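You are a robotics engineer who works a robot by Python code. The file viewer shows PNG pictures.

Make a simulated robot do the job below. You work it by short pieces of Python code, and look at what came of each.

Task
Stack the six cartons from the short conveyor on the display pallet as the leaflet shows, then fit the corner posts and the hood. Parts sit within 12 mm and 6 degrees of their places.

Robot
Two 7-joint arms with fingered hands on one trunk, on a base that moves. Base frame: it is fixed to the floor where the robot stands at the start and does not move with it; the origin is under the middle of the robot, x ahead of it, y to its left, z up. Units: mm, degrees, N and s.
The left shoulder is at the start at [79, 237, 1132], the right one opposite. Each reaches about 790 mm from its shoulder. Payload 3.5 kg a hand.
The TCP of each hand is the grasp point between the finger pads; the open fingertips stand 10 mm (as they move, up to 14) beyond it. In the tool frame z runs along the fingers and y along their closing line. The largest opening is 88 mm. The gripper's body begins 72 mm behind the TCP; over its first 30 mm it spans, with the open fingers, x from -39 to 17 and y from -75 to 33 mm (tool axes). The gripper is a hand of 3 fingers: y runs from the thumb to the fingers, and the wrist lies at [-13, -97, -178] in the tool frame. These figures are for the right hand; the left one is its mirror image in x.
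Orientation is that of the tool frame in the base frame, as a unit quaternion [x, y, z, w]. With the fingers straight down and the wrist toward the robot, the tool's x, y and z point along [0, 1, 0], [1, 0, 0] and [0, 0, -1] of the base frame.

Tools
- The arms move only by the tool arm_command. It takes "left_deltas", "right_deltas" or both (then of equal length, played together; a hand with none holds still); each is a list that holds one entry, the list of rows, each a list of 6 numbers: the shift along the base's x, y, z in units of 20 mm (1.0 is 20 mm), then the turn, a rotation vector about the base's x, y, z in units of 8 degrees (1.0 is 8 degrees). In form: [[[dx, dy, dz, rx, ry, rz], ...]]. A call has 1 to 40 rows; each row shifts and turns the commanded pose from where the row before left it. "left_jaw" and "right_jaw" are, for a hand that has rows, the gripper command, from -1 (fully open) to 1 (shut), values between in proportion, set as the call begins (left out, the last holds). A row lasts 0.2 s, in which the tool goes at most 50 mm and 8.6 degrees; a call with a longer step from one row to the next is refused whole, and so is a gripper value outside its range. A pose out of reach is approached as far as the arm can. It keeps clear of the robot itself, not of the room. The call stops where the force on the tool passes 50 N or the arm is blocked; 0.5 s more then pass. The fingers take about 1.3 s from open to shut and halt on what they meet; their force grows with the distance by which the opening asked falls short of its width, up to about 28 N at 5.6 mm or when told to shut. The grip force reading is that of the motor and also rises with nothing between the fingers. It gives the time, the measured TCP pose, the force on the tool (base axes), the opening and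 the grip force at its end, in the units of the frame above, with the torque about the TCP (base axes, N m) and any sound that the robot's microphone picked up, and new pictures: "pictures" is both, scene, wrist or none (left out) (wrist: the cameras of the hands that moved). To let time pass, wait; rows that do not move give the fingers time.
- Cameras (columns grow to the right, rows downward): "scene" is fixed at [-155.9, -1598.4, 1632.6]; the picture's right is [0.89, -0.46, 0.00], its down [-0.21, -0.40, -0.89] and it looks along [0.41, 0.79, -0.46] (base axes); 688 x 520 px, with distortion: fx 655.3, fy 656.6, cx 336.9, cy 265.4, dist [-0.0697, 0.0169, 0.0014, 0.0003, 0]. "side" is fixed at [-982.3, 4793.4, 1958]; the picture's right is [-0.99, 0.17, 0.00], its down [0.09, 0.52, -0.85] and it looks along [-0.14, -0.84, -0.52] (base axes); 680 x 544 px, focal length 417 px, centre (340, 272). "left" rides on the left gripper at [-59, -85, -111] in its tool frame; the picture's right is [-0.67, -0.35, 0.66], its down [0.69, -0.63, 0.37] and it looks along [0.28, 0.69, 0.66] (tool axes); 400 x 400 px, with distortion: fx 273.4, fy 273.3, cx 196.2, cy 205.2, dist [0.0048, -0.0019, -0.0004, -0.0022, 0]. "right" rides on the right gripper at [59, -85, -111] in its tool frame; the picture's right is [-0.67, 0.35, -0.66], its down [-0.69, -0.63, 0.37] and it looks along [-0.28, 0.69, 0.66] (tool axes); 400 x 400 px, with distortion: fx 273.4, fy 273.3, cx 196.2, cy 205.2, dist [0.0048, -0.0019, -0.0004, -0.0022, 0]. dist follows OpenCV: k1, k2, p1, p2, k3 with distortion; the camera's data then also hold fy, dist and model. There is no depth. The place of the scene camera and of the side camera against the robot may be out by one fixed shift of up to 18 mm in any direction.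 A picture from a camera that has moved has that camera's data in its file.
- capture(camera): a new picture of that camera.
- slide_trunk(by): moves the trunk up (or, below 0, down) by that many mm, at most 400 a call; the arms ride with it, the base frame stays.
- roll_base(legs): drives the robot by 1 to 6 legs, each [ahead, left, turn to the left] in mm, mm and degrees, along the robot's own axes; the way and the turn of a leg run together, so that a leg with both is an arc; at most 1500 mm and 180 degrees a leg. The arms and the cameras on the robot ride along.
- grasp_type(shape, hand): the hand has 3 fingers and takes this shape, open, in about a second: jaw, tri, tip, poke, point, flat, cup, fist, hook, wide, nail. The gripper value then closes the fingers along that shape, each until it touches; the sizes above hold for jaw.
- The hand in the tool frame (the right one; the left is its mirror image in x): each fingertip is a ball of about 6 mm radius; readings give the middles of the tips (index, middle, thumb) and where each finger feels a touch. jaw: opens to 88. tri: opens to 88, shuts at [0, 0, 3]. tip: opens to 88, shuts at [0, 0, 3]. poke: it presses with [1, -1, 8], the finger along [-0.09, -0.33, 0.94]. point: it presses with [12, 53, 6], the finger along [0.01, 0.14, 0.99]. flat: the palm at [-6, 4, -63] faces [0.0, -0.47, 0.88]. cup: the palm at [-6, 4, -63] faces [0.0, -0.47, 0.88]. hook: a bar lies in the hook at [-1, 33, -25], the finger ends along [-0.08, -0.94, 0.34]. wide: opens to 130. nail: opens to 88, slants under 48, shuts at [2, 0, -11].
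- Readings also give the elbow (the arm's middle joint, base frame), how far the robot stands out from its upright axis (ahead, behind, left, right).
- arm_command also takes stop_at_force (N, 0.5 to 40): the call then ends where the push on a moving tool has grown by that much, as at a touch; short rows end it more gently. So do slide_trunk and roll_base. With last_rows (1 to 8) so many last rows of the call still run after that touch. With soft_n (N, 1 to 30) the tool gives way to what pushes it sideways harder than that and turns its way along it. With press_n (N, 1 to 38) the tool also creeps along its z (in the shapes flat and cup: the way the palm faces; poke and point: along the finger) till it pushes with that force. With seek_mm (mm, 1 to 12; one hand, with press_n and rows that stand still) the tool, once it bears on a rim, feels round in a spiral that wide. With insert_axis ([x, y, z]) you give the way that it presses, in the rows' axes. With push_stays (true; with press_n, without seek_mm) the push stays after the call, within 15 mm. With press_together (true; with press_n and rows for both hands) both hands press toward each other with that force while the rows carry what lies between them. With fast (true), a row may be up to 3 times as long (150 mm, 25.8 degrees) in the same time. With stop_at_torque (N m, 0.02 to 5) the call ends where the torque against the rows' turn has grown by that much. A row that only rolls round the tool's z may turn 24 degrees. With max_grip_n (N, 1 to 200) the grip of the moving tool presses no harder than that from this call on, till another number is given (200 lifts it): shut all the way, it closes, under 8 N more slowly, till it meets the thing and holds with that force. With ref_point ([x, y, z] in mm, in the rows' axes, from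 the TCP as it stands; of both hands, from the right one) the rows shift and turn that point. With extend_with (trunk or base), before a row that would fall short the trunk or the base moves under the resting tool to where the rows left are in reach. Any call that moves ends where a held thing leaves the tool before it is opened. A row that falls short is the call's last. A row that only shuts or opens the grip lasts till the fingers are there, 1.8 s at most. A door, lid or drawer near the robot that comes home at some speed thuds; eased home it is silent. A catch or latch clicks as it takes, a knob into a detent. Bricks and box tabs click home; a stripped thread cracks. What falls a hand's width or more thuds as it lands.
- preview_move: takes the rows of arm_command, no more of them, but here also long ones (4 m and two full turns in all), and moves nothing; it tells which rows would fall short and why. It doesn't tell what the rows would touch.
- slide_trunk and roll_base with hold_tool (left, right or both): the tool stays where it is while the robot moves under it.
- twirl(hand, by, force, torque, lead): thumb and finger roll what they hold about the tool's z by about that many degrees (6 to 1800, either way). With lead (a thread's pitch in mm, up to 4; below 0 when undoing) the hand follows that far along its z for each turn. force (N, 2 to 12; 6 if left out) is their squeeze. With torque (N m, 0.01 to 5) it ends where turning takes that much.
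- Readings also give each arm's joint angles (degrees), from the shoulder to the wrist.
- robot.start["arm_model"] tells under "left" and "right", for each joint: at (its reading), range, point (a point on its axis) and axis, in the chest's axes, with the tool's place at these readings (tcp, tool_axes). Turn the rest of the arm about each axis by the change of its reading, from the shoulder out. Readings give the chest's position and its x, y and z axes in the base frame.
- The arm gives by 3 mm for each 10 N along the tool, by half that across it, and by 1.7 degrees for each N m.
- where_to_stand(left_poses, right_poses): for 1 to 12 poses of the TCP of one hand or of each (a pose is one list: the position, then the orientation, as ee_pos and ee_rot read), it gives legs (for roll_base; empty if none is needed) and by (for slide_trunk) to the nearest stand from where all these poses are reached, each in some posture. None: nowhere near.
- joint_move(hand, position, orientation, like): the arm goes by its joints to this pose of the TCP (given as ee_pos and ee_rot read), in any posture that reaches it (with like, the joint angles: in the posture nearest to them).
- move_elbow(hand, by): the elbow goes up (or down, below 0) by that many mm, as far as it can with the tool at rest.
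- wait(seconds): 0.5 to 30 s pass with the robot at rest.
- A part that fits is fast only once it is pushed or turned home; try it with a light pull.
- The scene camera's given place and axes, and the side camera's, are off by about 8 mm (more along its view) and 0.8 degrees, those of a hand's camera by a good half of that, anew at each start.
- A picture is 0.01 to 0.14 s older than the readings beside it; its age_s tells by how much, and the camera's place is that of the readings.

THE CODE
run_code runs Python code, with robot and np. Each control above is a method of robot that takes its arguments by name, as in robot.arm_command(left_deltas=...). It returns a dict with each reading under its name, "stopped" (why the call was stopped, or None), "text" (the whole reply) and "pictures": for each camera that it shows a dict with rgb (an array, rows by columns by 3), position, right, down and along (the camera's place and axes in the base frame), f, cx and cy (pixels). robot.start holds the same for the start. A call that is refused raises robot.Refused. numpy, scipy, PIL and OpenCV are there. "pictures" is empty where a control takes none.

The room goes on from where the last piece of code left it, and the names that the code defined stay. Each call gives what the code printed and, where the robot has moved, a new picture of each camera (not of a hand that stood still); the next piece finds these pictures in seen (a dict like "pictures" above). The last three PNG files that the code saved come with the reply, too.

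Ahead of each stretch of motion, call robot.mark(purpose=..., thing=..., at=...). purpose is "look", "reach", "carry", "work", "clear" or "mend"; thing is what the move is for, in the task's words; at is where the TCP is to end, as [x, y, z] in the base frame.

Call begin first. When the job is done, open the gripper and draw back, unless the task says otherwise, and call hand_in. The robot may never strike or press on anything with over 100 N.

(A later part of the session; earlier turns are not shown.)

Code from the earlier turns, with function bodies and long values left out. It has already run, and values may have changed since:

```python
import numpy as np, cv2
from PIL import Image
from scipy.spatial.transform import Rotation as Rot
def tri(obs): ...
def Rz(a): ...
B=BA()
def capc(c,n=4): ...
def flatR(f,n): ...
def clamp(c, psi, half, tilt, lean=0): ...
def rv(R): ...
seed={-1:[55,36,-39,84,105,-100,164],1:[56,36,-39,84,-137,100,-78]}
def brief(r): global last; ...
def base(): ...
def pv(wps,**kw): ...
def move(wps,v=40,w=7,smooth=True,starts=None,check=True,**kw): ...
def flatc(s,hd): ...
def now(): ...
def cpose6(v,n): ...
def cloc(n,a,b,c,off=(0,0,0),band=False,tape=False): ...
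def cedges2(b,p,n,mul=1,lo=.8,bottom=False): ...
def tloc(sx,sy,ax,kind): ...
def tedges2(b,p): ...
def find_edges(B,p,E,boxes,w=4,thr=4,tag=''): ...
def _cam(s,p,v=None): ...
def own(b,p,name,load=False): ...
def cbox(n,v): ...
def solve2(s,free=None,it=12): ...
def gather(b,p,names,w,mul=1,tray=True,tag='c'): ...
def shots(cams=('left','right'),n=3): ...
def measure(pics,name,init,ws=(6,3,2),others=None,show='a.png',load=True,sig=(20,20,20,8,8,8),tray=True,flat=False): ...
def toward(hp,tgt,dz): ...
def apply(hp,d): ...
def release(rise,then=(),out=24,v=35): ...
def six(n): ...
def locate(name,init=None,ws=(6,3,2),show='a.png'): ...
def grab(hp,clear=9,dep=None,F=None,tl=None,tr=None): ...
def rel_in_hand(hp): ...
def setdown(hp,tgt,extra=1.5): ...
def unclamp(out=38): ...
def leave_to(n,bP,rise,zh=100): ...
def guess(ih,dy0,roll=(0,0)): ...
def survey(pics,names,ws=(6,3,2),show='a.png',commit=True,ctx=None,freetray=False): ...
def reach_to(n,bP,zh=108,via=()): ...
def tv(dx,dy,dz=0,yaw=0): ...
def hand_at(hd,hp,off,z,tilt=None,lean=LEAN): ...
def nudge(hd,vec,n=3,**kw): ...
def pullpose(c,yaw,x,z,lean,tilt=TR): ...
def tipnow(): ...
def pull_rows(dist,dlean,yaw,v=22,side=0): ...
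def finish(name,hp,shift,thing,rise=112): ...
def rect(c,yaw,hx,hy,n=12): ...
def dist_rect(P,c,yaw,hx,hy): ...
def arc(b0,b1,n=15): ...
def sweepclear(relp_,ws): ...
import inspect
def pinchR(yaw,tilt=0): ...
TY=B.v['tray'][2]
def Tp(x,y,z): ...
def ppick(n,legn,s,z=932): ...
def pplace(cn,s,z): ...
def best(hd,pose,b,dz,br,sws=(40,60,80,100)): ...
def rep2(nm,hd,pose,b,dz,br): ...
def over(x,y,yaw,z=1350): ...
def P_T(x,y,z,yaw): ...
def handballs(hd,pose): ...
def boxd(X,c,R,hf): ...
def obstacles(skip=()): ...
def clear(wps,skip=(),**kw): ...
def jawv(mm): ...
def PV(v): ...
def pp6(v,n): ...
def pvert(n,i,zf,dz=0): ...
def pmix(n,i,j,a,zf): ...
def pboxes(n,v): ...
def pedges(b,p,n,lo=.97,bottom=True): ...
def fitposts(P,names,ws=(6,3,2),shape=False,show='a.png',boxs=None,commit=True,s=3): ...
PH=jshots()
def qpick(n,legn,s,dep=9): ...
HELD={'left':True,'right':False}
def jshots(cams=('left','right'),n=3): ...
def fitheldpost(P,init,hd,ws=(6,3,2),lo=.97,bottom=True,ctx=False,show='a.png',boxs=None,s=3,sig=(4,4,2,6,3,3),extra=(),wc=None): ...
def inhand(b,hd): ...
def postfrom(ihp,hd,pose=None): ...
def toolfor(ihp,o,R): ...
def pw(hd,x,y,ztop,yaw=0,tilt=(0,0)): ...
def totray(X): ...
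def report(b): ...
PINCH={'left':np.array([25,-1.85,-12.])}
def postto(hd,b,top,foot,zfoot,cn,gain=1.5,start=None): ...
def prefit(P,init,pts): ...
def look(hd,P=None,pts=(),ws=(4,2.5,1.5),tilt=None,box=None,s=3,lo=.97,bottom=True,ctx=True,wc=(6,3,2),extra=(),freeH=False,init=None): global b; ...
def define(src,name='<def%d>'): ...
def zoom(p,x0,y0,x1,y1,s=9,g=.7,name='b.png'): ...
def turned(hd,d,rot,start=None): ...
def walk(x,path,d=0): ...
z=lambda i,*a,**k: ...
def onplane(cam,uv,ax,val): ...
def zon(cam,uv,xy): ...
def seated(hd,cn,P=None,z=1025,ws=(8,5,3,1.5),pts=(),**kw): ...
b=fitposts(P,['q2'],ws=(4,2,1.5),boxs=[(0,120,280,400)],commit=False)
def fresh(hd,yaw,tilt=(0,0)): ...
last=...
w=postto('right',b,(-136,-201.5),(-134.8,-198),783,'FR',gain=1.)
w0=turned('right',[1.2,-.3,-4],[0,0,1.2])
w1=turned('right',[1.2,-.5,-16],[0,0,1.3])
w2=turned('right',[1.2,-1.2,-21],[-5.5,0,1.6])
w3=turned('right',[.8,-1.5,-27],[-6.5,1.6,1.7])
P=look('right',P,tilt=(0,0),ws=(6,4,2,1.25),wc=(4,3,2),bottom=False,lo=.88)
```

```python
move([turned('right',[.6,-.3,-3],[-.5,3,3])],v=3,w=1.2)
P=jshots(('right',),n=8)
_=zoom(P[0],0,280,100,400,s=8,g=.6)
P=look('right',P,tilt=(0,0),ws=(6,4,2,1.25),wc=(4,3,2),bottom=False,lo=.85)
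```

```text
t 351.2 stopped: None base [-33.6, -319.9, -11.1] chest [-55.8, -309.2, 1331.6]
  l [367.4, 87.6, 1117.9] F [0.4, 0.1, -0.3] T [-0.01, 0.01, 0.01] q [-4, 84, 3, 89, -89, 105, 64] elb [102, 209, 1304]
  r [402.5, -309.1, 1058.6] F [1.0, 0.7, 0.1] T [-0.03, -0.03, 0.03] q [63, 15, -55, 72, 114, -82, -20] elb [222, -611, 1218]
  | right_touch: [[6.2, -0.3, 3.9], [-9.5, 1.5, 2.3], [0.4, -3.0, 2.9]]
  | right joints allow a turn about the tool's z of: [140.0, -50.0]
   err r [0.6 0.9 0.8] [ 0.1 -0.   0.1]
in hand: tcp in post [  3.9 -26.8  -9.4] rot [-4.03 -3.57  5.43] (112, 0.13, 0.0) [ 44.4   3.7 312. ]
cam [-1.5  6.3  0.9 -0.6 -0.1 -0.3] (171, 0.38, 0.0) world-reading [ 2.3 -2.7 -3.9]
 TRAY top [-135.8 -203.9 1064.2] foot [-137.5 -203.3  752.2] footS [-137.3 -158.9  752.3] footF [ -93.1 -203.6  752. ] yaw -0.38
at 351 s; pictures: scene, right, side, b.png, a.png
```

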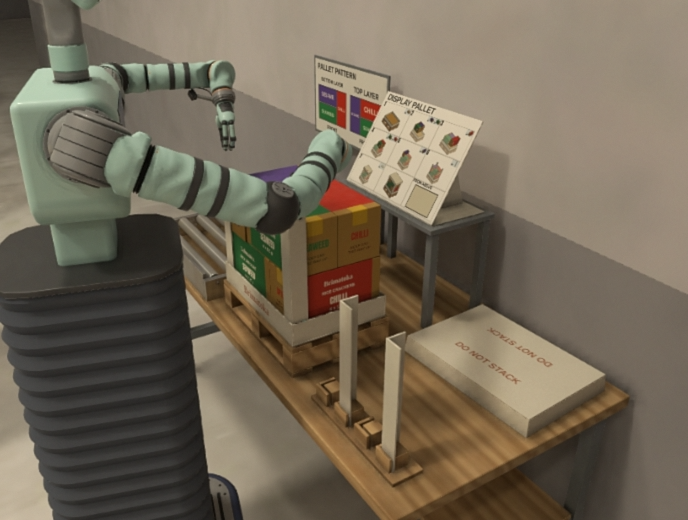

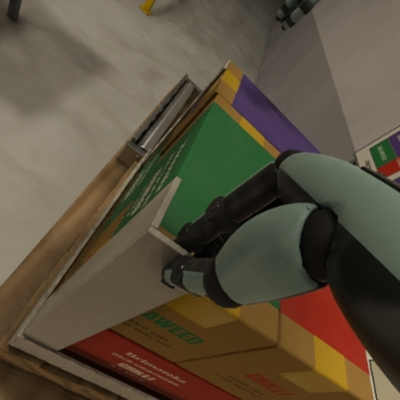

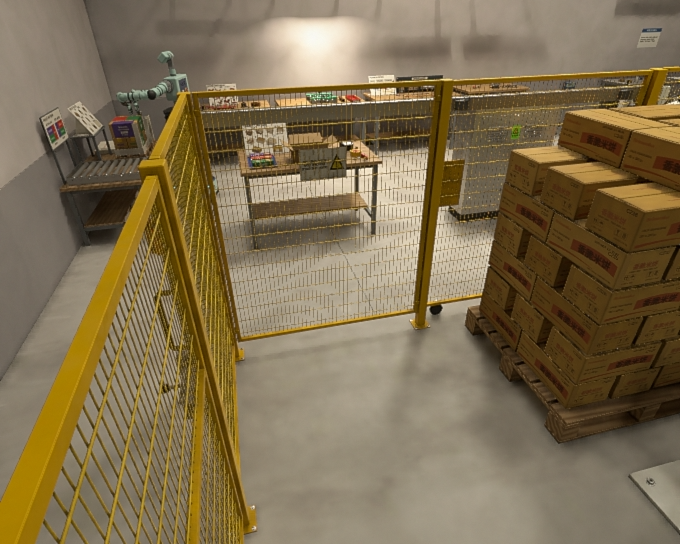

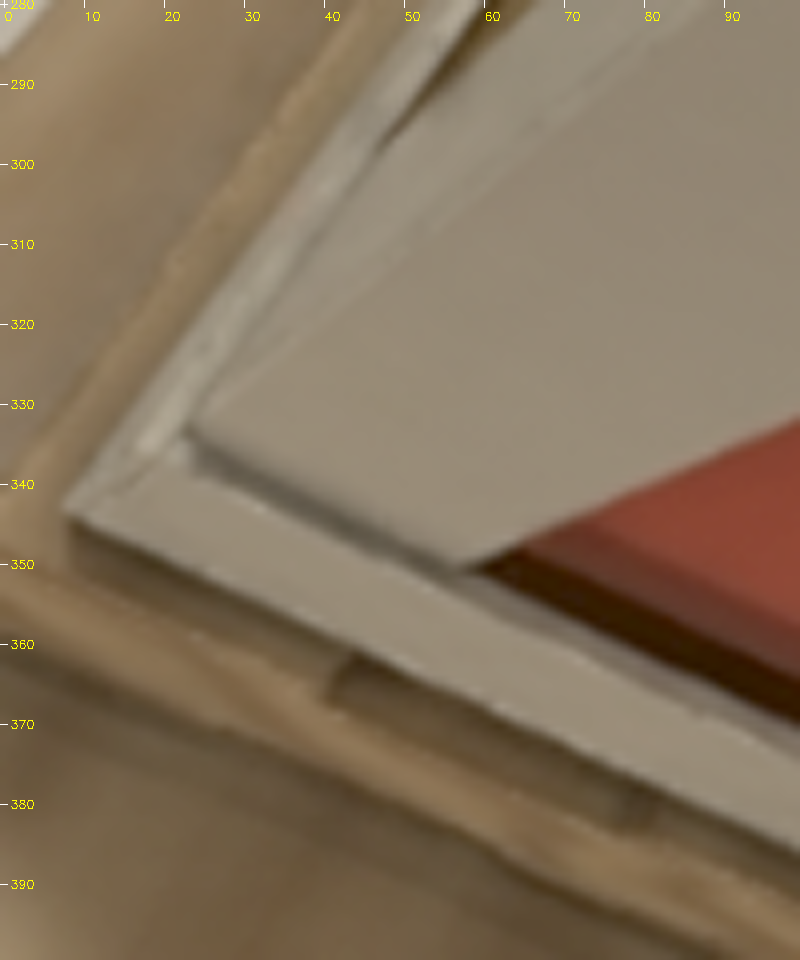

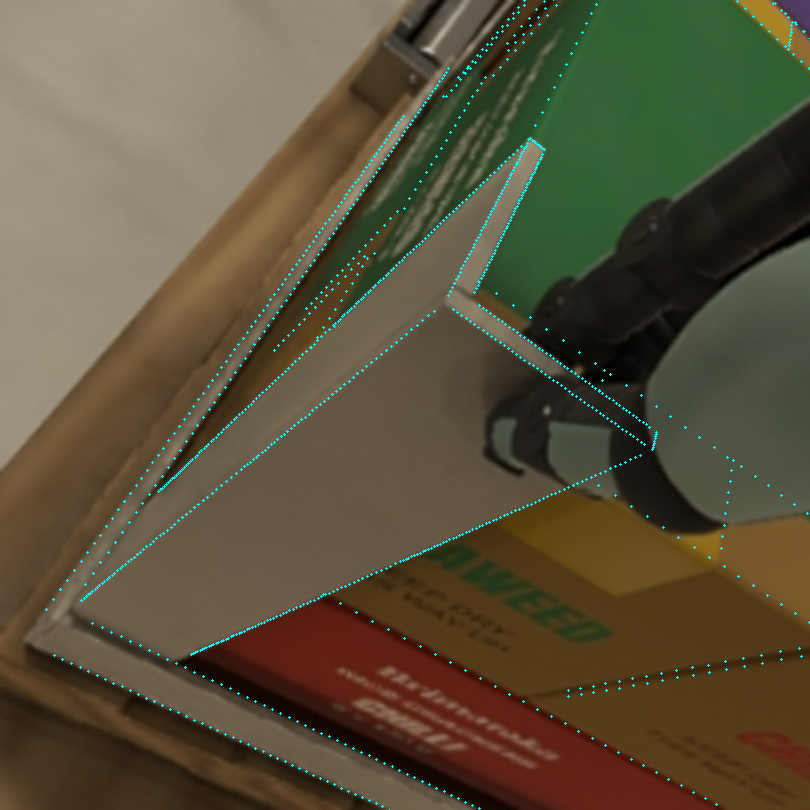

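```python
robot.mark(purpose='work',thing='corner post',at=(now()['right'][0]+[0,0,-15]).round().tolist())
move([turned('right',[-.5,.3,-15],[-1,.7,.5])],v=3,w=1.,smooth=False,stop_at_force=8)
P=jshots(('right',),n=6)
P=look('right',P,tilt=(0,0),ws=(4,2,1.25),wc=(4,3,2),bottom=False,lo=.8)
```

```text
t 352.7 stopped: None base [-33.6, -319.9, -11.1] chest [-55.9, -309.2, 1331.6]
  l [367.4, 87.6, 1117.9] F [0.3, 0.0, 1.7] T [0.03, -0.02, 0.03] q [-4, 84, 3, 89, -89, 105, 64] elb [102, 209, 1304]
  r [402.9, -310.3, 1044.2] F [-0.5, 1.0, -0.8] T [0.02, 0.0, -0.02] q [63, 14, -56, 69, 114, -83, -22] elb [219, -608, 1213]
  | right_touch: [[5.4, 0.2, 4.2], [-9.5, 1.1, 2.8], [1.7, -2.3, 2.7]]
  | right joints allow a turn about the tool's z of: [140.0, -40.0]
   err r [ 0.9 -1.5  0.6] [ 0.  -0.  -0.1]
in hand: tcp in post [  3.  -28.   -8.3] rot [-4.03 -2.42  6.05] (116, 0.15, 0.0) [ 44.4   3.7 312. ]
cam [-0.5  5.4  1.1 -0.4  0.  -0.1] (173, 0.41, 0.0) world-reading [ 2.7 -2.  -3.2]
 TRAY top [-136.3 -203.8 1049.3] foot [-137.3 -203.3  737.3] footS [-137.3 -158.9  737.4] footF [ -92.9 -203.3  737.2] yaw 0.0
at 353 s; pictures: scene, right, side, a.png
```

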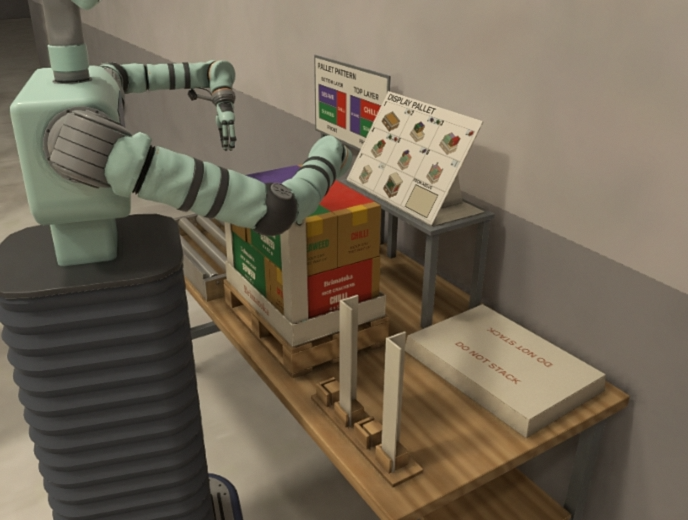

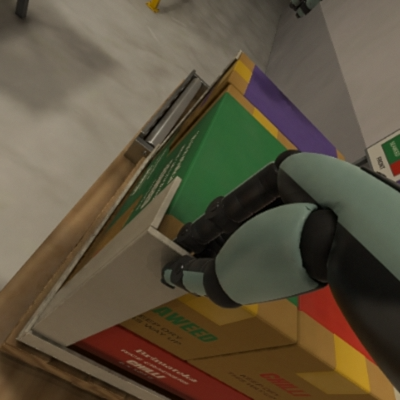

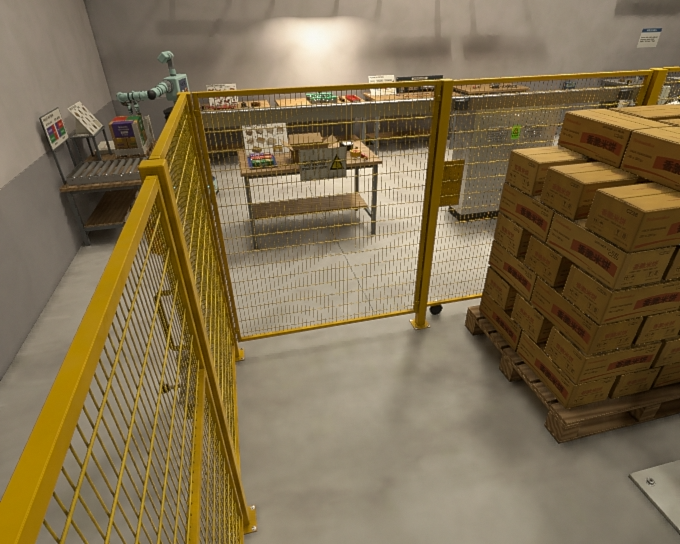

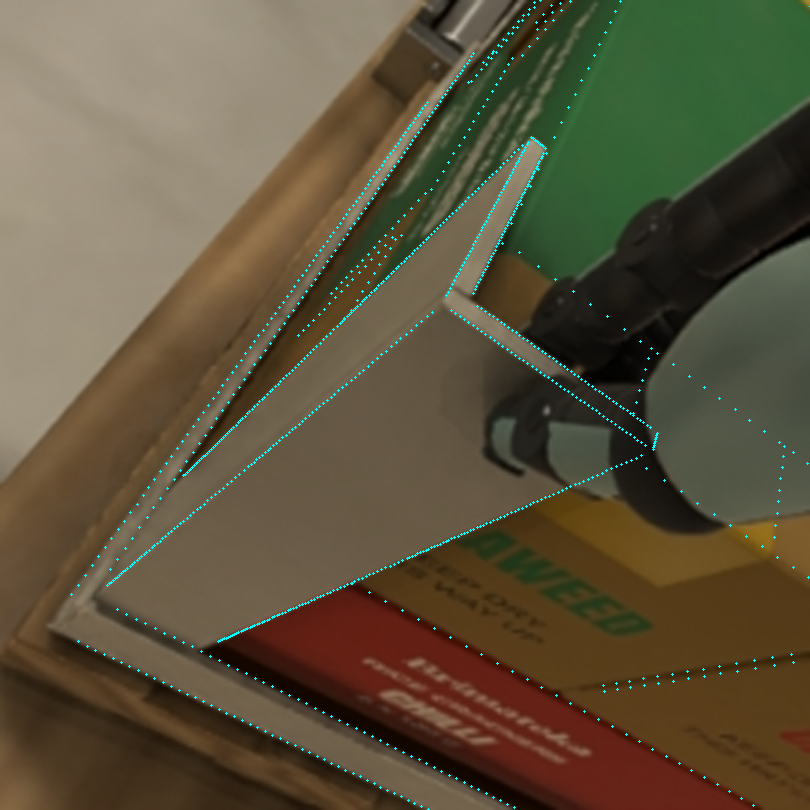

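```python
robot.mark(purpose='clear',thing='corner post',at=(now()['right'][0]+[0,0,50]).round().tolist())
r=robot.arm_command(right_deltas=[[[0]*6]*2],right_jaw=jawv(22)); brief(r)
HELD['right']=False
P=jshots(('right',),n=4); _=zoom(P[0],0,130,270,400,s=3,g=.8)
P=seated('right','FR',P,ws=(6,4,2,1.5))
```

```text
t 354.4 stopped: None base [-33.6, -319.9, -11.1] chest [-56.0, -309.1, 1331.6]
  l [367.3, 87.7, 1117.9] F [-0.5, 0.4, -0.8] T [-0.03, 0.02, -0.01] q [-4, 84, 3, 89, -89, 105, 64] elb [107, 207, 1302]
  r [402.4, -310.7, 1044.1] F [0.0, -0.7, 0.3] T [-0.02, 0.01, 0.01] q [63, 14, -56, 69, 114, -83, -22] elb [219, -608, 1213]
  | right joints allow a turn about the tool's z of: [140.0, -40.0]
in hand: tcp in post [  4.  -26.7  17.6] rot [-4.56 -2.14  5.99] (120, 0.13, 0.0) [ 44.4   3.7 312. ]
cam [-0.8  5.5  1.2 -0.4 -0.  -0.1] (174, 0.4, 0.0) world-reading [ 2.5 -1.9 -3.3]
 TRAY top [-135.6 -205.2 1023.2] foot [-136.8 -202.9  711.2] footS [-137.1 -158.5  711.6] footF [ -92.4 -202.5  711.1] yaw 0.48
at 354 s; pictures: scene, right, side, b.png, a.png
```

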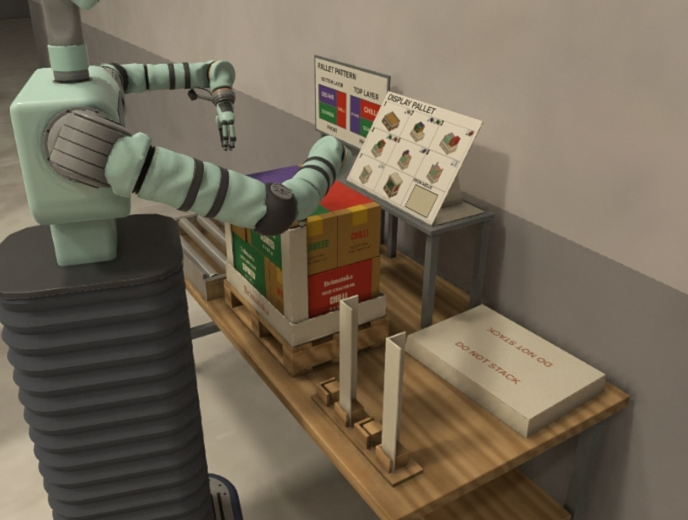

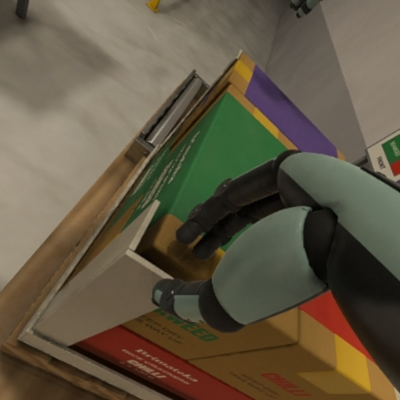

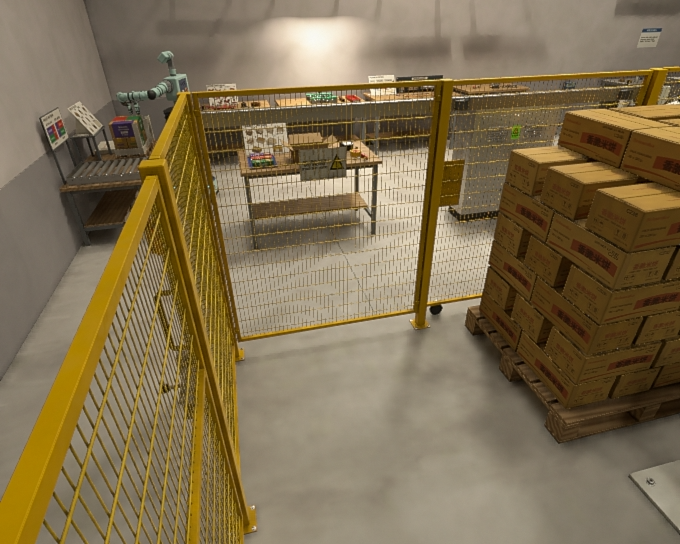

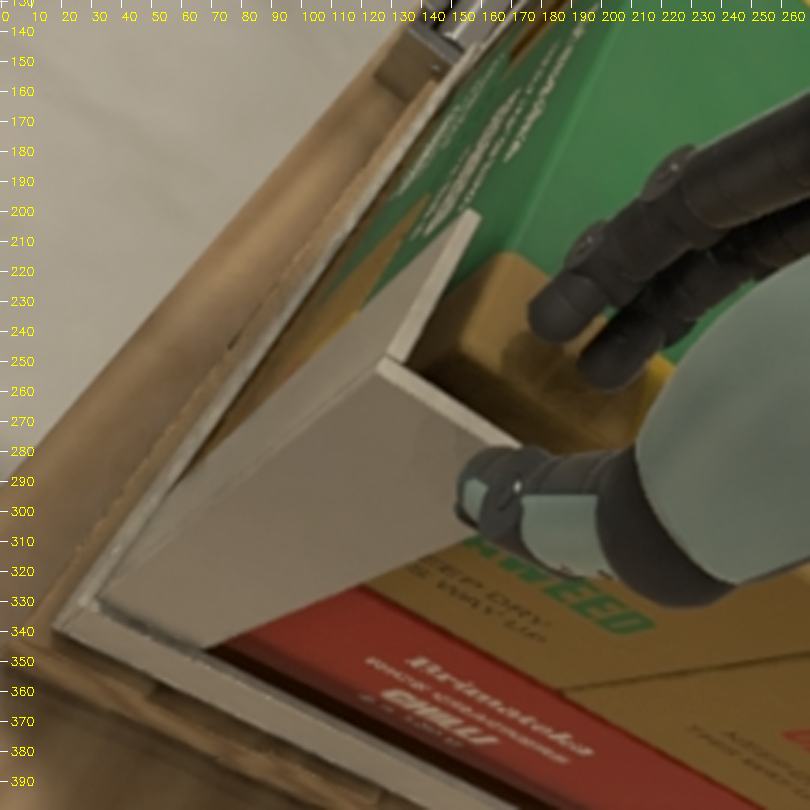

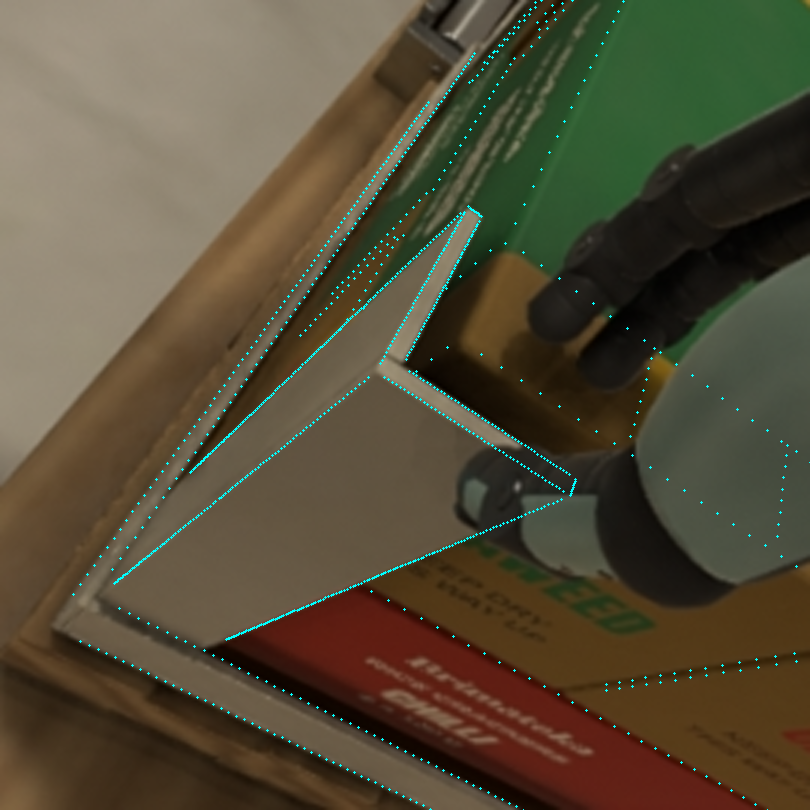

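```python
S=capc('scene',8)
_=zoom(S,300,50,660,470,s=3,g=.85,name='a.png')
_=zoom(PH[1],0,0,260,260,s=4,g=.7,name='b.png')
```

```text
at 354 s; pictures: a.png, b.png
```

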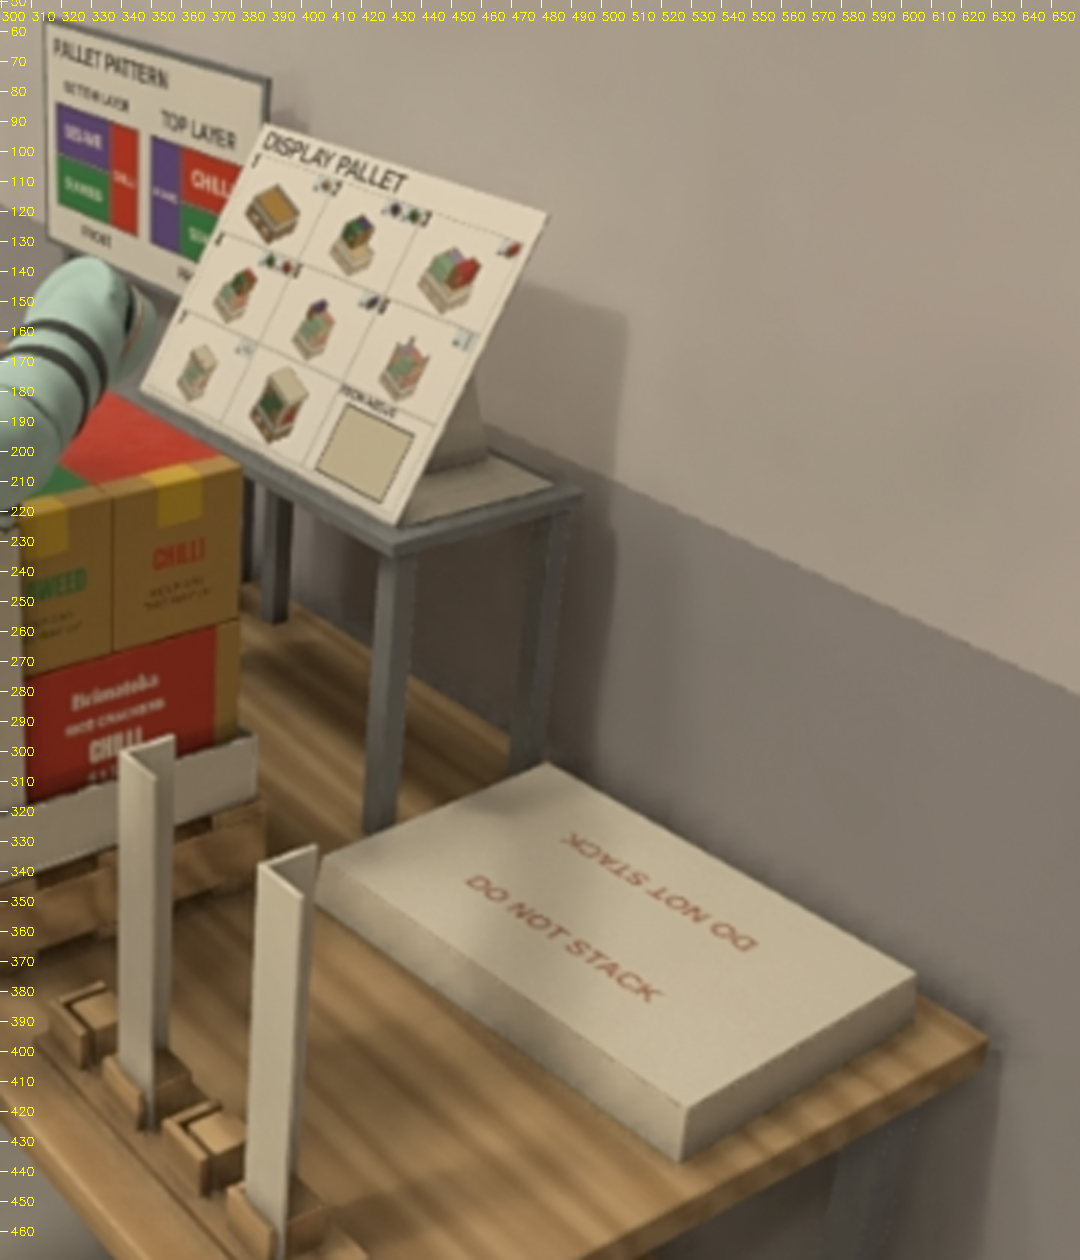

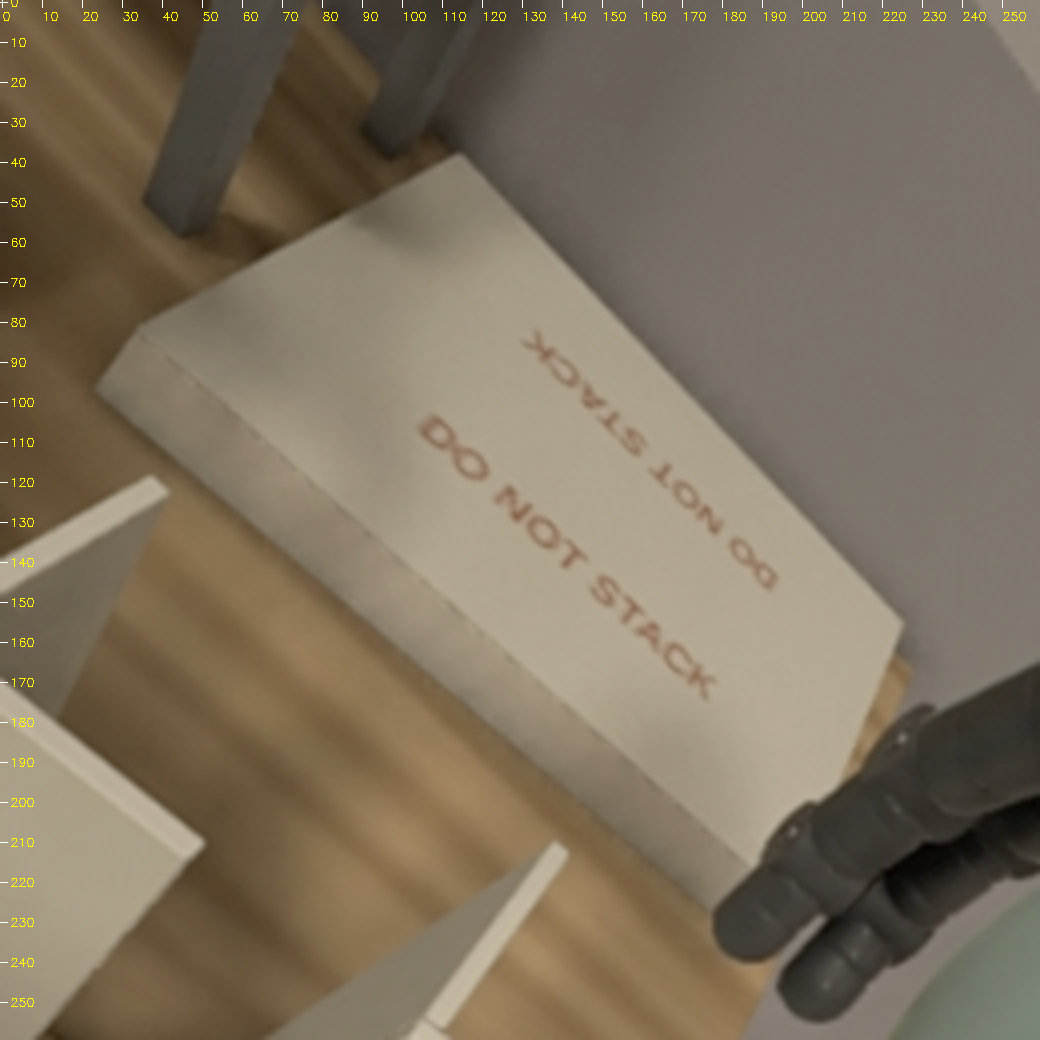

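```python
cs=B.cam(S); cr=B.cam(PH[1]); cl_=B.cam(PH[0])
def t2(a,b_): X,e=tri([(cs,a),(cr,b_)]); return totray(X).round(1),np.round(e,1).tolist()
print('hood FL top',t2((407.3,335),(33.5,81.5)))
print('hood BL top',t2((482,303.3),(114.5,37.5)))
print('hood BR top',t2((604.8,373.8),(225.3,155)))
hz=666
for nm,uv in (('hood FR top',(528.5,418)),): print(nm,onplane(cs,uv,2,hz))
print('hood FL bottom',onplane(cr,(23.3,96.5),0,t2((407.3,335),(33.5,81.5))[0][0]))
for z in (618,622):
    print(z,'hood FR bot',onplane(cs,(526.5,436.7),2,z),'BR bot',onplane(cs,(604.5,389),2,z),'FL bot',onplane(cr,(23.3,96.5),2,z))
    print(' bench corner',onplane(cs,(628.7,395.5),2,z),'bench end',onplane(cs,(494,469),2,z),'bench back',onplane(cs,(420,271),2,z))
    print(' leg front',onplane(cr,(35,50),2,z),onplane(cr,(45,59),2,z),onplane(cr,(51,56),2,z),'leg back',onplane(cr,(89,31),2,z),onplane(cr,(97,39),2,z))
print('stand top corners',onplane(cs,(430.5,231),2,934),onplane(cs,(494,213),2,934),onplane(cs,(338,181),2,934))
print('leaflet bottom',onplane(cs,(432,225),2,938),onplane(cs,(346,178),2,938))
yr=onplane(cs,(432,225),2,938)[1]; yl=onplane(cs,(346,178),2,938)[1]
print('leaflet top',onplane(cs,(482.5,121),1,yr),onplane(cs,(387.5,90.5),1,yl))
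print('hood model',totray(np.r_[B.v['hood'][:2],665]),B.v['hood'][2]-TY)
print('base',totray(np.r_[base()[:2],0]),'chest',last['chest axes'],last['trunk travel left (down, up)'], robot.start['chest position'],robot.start['chest axes'],robot.start['trunk travel left (down, up)'])
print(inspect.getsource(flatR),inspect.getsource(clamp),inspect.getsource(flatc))
```

```text
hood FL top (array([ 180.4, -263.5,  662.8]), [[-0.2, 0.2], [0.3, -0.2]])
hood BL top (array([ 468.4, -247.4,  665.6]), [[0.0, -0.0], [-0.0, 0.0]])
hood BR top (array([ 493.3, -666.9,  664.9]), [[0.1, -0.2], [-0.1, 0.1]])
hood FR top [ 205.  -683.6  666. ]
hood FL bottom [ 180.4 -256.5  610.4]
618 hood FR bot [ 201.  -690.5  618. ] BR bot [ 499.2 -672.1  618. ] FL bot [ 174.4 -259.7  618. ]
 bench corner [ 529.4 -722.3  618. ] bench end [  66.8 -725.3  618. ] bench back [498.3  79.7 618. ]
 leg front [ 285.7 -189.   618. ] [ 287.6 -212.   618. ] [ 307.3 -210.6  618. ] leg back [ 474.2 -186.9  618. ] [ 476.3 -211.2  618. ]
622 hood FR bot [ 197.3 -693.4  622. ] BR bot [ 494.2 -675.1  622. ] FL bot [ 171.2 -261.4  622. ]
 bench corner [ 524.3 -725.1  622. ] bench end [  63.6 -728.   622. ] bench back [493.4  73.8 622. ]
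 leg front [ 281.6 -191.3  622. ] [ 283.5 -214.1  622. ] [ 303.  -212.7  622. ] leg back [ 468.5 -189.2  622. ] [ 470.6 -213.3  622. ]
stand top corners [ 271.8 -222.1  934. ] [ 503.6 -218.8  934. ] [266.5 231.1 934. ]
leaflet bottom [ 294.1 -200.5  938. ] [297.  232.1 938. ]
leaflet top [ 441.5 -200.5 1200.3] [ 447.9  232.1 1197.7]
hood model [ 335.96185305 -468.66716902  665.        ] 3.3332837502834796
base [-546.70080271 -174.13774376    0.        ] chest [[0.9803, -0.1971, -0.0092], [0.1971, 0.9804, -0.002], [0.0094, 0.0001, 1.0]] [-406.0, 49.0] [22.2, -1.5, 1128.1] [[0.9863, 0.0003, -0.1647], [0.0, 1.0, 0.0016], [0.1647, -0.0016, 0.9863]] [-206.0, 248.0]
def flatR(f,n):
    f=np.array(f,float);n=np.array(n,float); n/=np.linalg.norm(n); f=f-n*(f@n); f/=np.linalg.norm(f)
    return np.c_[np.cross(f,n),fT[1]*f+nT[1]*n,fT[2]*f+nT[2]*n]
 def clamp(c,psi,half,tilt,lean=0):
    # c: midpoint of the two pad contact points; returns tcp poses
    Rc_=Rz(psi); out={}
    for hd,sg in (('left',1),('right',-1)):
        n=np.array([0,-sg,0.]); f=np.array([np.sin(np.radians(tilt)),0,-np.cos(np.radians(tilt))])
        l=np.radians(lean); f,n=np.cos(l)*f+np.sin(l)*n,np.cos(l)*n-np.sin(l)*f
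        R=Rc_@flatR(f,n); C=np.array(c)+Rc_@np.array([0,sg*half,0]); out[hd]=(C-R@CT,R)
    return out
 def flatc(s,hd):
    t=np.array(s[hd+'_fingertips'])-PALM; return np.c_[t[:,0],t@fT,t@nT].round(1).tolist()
at 354 s; pictures: none, as the robot has not moved
```

```python
def Tb(x,y,h): X=Tp(x,y,0); return (X[0],X[1],TY+h)
def chest_model(dz):
    # dz relative to the old +100 height
    zz=np.array([-102,0,60,104]); xs=np.array([22.2,-14.1,-20.5,-23.5]); ts=np.array([9.5,3.5,1.4,.55])
    return np.interp(dz,zz,xs),np.interp(dz,zz,ts)
def chest_at(b,dz=0):
    x,t=chest_model(dz); return np.r_[b[:2],0]+Rz(b[2])@np.array([x,0,1229.7+dz]),Rz(b[2])@Rot.from_euler('y',t,degrees=True).as_matrix()
seed[1]=[20,60,-20,80,-100,95,30]; seed[-1]=[60,25,-55,70,115,-85,-30]
BLp=lambda z:(Tp(135.45,202.7-25,z),pinchR(TY-180-3)); BRp=lambda z:(Tp(135.45,-202.7+25,z),pinchR(TY+180-3))
for tb in [(-465,120,-54),(-465,150,-45),(-465,160,-54)]:
    print(tb,np.round(Tb(*tb)))
    for dz in (104,60):
        for z in (1042,1095): rep2('BL %d %d'%(dz,z),'left',BLp(z),Tb(*tb),dz,1)
for tb in [(-465,-150,54)]:
    print(tb,np.round(Tb(*tb)))
    for dz in (104,60):
        for z in (1042,1095): rep2('BR %d %d'%(dz,z),'right',BRp(z),Tb(*tb),dz,-1)
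B.par('q3',[B.v['q2'][0]+6.6,B.v['q2'][1]-83.7,943,4.3,0,0])
gl=qpick('q1','S',25,7.5); gr=qpick('q3','F',25,7.5); N=now()
W=[{'left':(Tp(-110,100,1112),N['left'][1]),'right':(N['right'][0]+[0,-5,38],N['right'][1])},
   {'left':(Tp(-100,-120,1100),gl[1]),'right':(Tp(-100,-430,1050),pinchR(TY+35))},
   {'left':(Tp(-102,-340,1050),gl[1]),'right':(gr[0]+[0,0,65],gr[1])},
   {'left':(gl[0]+[0,0,38],gl[1]),'right':(gr[0]+[0,0,60],gr[1])}]
clear(W,v=35,w=7); pv(W+[{'left':gl,'right':W[-1]['right']}],v=35,w=7)
```

```text
(-465, 120, -54) [ 25. -20. -50.]
BL 104 1042 l br 1 [-105, -31, 17, 39] sw 100 [27, 83, -41, 72, -108, 125, 0] elb [498, 242, 1301] wr [716, 74, 1220]
BL 104 1095 l br 1 [-130, -54, 8, 32] sw 100 [29, 88, -40, 76, -108, 131, -1] elb [496, 250, 1331] wr [716, 74, 1273]
BL 60 1042 l br 1 [-127, -51, 9, 34] sw 100 [28, 88, -38, 76, -108, 130, -1] elb [497, 249, 1281] wr [716, 74, 1220]
BL 60 1095 l br 1 [-150, -73, -4, 27] sw 100 [32, 93, -39, 78, -108, 137, -3] elb [495, 253, 1311] wr [716, 74, 1273]
(-465, 150, -45) [ 23.  10. -41.]
BL 104 1042 l br 1 [-67, -5, 20, 37] sw 100 [56, 68, -67, 60, -108, 126, -2] elb [494, 237, 1299] wr [716, 74, 1220]
BL 104 1095 l br 1 [-106, -41, 11, 32] sw 100 [61, 73, -68, 64, -108, 132, -2] elb [494, 247, 1329] wr [716, 74, 1273]
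BL 60 1042 l br 1 [-104, -37, 12, 33] sw 100 [60, 73, -67, 65, -107, 130, -1] elb [496, 248, 1280] wr [716, 74, 1220]
BL 60 1095 l br 1 [-128, -60, 1, 27] sw 100 [67, 77, -71, 67, -108, 137, -3] elb [495, 253, 1311] wr [716, 74, 1273]
(-465, 160, -54) [ 22.  20. -50.]
BL 104 1042 l br 1 [-91, -12, 21, 40] sw 100 [37, 79, -51, 70, -106, 123, 3] elb [506, 253, 1301] wr [716, 74, 1220]
BL 104 1095 l br 1 [-115, -42, 12, 35] sw 100 [41, 85, -51, 74, -105, 129, 3] elb [506, 261, 1331] wr [716, 74, 1273]
BL 60 1042 l br 1 [-112, -39, 14, 36] sw 100 [40, 84, -49, 74, -105, 128, 3] elb [507, 261, 1282] wr [716, 74, 1220]
BL 60 1095 l br 1 [-135, -60, 3, 30] sw 100 [46, 89, -52, 76, -105, 134, 2] elb [505, 265, 1311] wr [716, 74, 1273]
(-465, -150, 54) [  46. -289.   58.]
BR 104 1042 r br -1 [-73, -14, 7, 4] sw 80 [22, 71, -21, 69, 157, -139, -73] elb [544, -459, 1252] wr [743, -255, 1220]
BR 104 1095 r br -1 [-108, -36, -3, -3] sw 100 [36, 86, -46, 74, 167, -126, -83] elb [555, -464, 1331] wr [743, -255, 1273]
BR 60 1042 r br -1 [-103, -24, -1, -1] sw 100 [35, 86, -45, 74, 166, -125, -84] elb [556, -464, 1282] wr [743, -255, 1220]
BR 60 1095 r br -1 [-131, -55, -14, -9] sw 100 [40, 91, -46, 76, 174, -131, -78] elb [555, -469, 1311] wr [743, -255, 1273]
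{'l-stack': (65, 7), 'l-p1': (45, 7), 'r-stack': (35, 7), 'r-p3': (67, 7)}
23 rows: every row is in reach
at 354 s; pictures: scene, side
```

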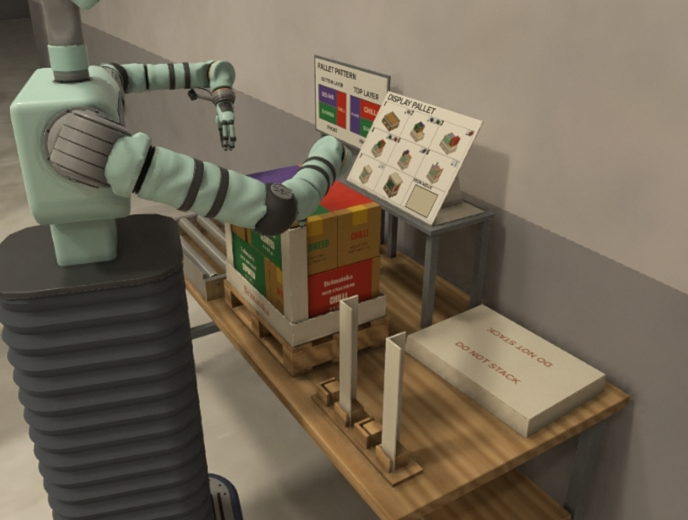

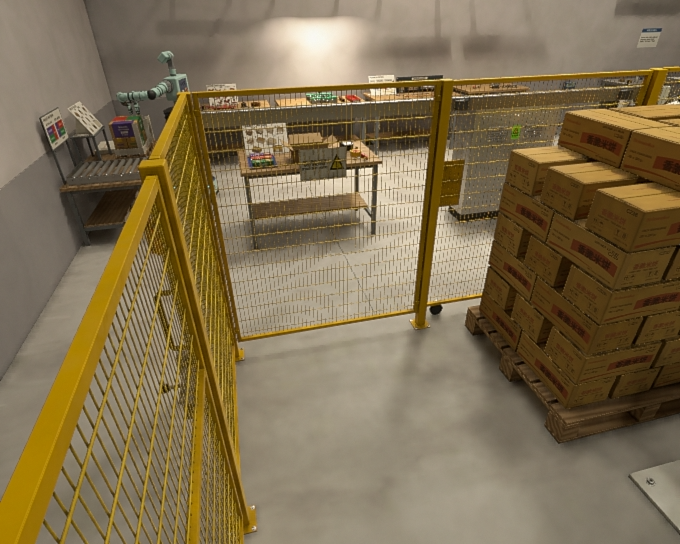

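```python
robot.mark(purpose='reach',thing='corner post',at=gl[0].round().tolist())
move(W,v=35,w=7,left_jaw=jawv(28),right_jaw=jawv(28))
PH2=jshots(n=4); b=fitposts(PH2,['q1','q3'],ws=(5,3,1.5),boxs=[(120,70,400,350),(0,100,280,380)])
```

```text
t 360.2 stopped: None base [-33.6, -319.9, -11.1] chest [-56.6, -314.0, 1332.1]
  l [424.7, -521.9, 974.7] F [0.0, 0.4, -0.1] T [0.04, 0.0, 0.04] q [56, 5, -51, 58, -136, 66, 135] elb [281, -172, 1178]
  r [411.9, -716.0, 995.9] F [0.0, -0.2, 0.4] T [0.02, 0.0, 0.01] q [35, 60, -44, 94, 68, -57, 39] elb [42, -816, 1219]
  | left joints allow a turn about the tool's z of: [30.0, -20.0]
  | right joints allow a turn about the tool's z of: [140.0, -100.0]
   err l [1.5 2.5 1.1] [ 0.2 -0.6  0.1]
   err r [-3.2  0.4  0.4] [-0.2  0.1  0.3]
q1 [ 397.9 -524.4  942.6    4.3    0.     0. ] +- [0.7 0.8 0.9 0.3 0.2 0.1]
q3 [ 410.8 -690.8  944.     4.3    0.1   -0. ] +- [0.7 0.7 0.7 0.2 0.1 0.1]
o_s143 [-0.5  0.5  0.6  0.1  0.1  0.1] +- [0.6 0.7 0.7 0.1 0.1 0.1]
o_s144 [-0.3  0.3 -0.8  0.   0.  -0. ] +- [0.7 0.7 0.7 0.1 0.1 0.1]
(382, 0.15, 0.0)
at 360 s; pictures: scene, right, left, side, a.png
```

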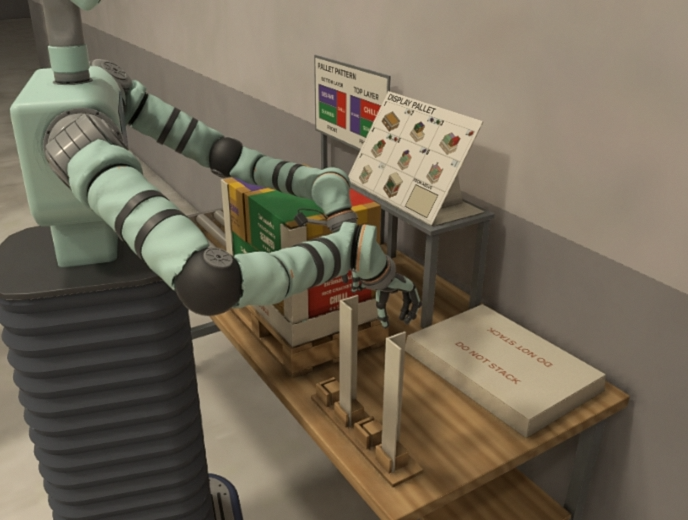

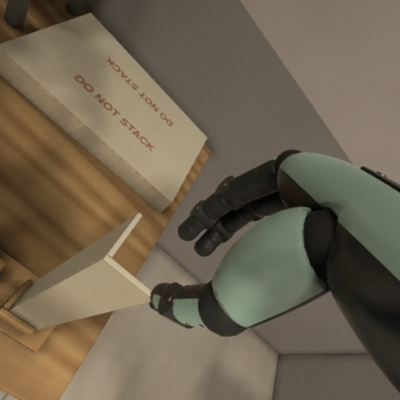

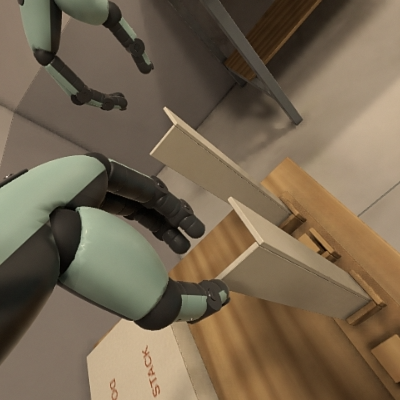

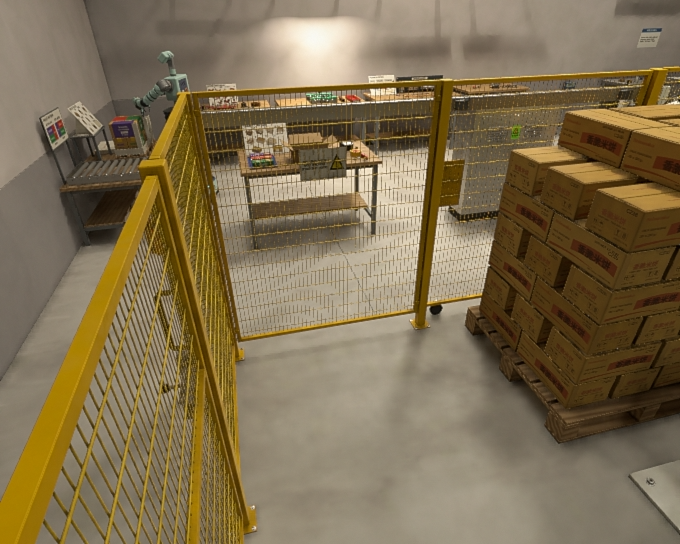

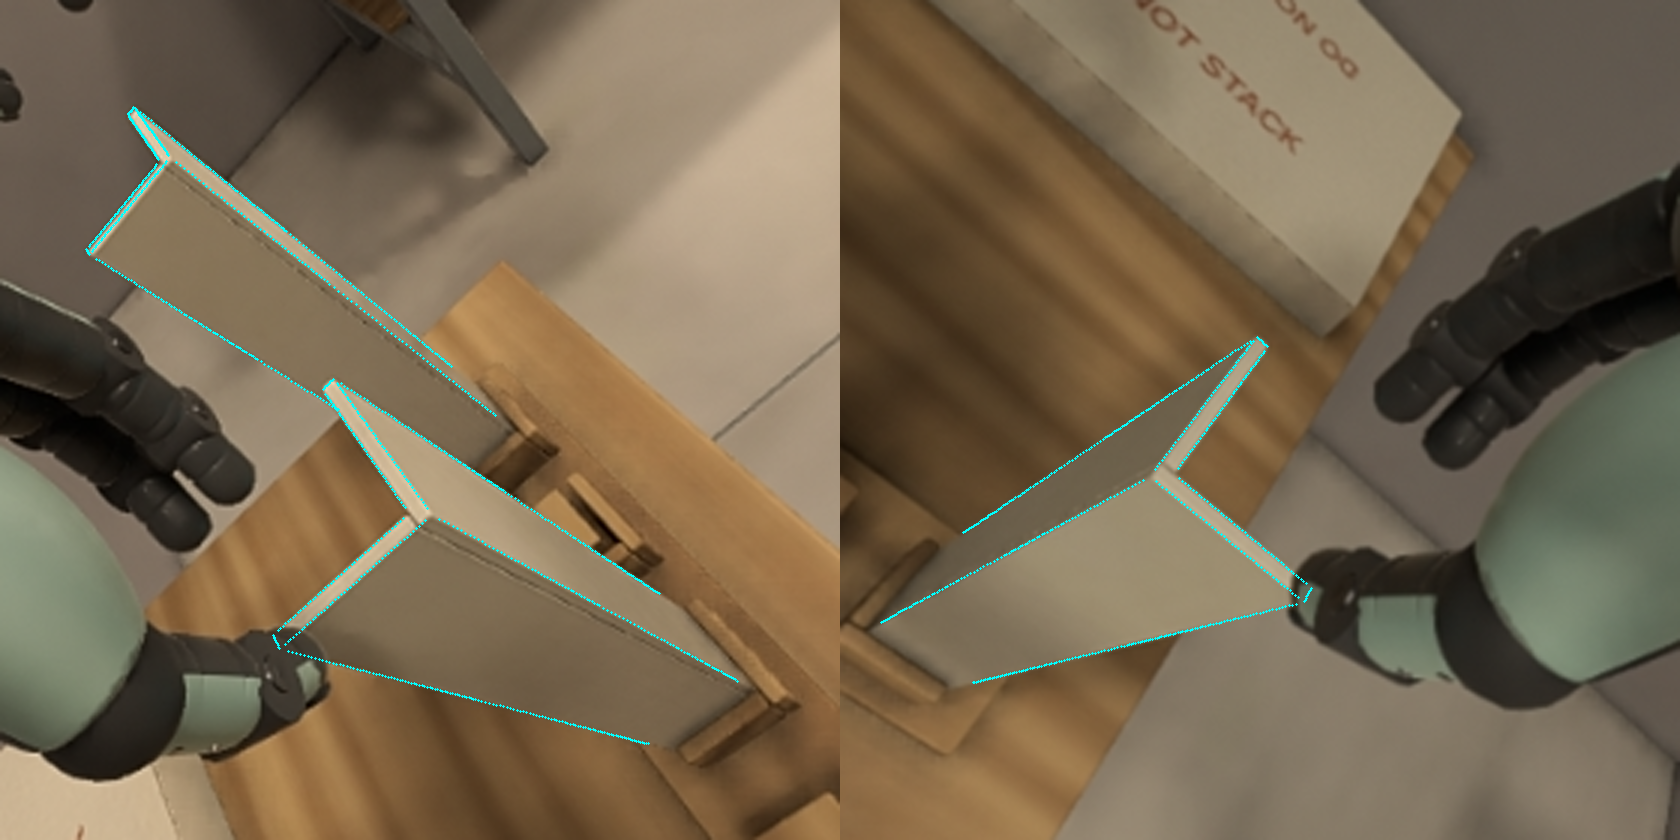

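```python
g=qpick('q1','S',24,8); g=(g[0]+[-.5,.5,-1.5],g[1])
move([{'left':(g[0]+[0,0,24],g[1])},{'left':g}],v=12,w=3)
P=jshots(('left',)); b=fitposts(P,['q1'],ws=(4,2,1.5),boxs=[(120,120,400,400)],commit=False)
o,R=pp6(b.v,'q1'); tp=R.T@(now()['left'][0]-o); print('tcp in post',tp.round(1), np.degrees(rv(now()['left'][1]@g[1].T)).round(2))
```

```text
t 361.5 stopped: None base [-33.6, -319.9, -11.1] chest [-56.8, -314.3, 1332.1]
  l [420.0, -524.6, 932.7] F [0.1, 0.2, 0.3] T [0.0, 0.0, 0.03] q [54, 1, -50, 50, -134, 60, 131] elb [266, -189, 1163]
  r [411.8, -716.3, 995.8] F [-0.2, 0.4, -1.2] T [0.05, 0.01, 0.01] q [35, 60, -44, 94, 68, -57, 39] elb [42, -816, 1219]
  | left joints allow a turn about the tool's z of: [20.0, -20.0]
   err l [-1.4 -0.6 -0.4] [-0.   0.2  0.3]
q1 [ 397.1 -523.4  941.6    4.2    0.     0. ] +- [0.9 0.9 0.9 0.3 0.2 0.2]
o_s145 [-0. -0.  0. -0.  0.  0.] +- [0.8 0.8 0.8 0.1 0.1 0.1]
(107, 0.21, 0.0)
tcp in post [22.8 -2.9 -8.9] [-0.01  0.23  0.32]
at 361 s; pictures: scene, left, side, a.png
```

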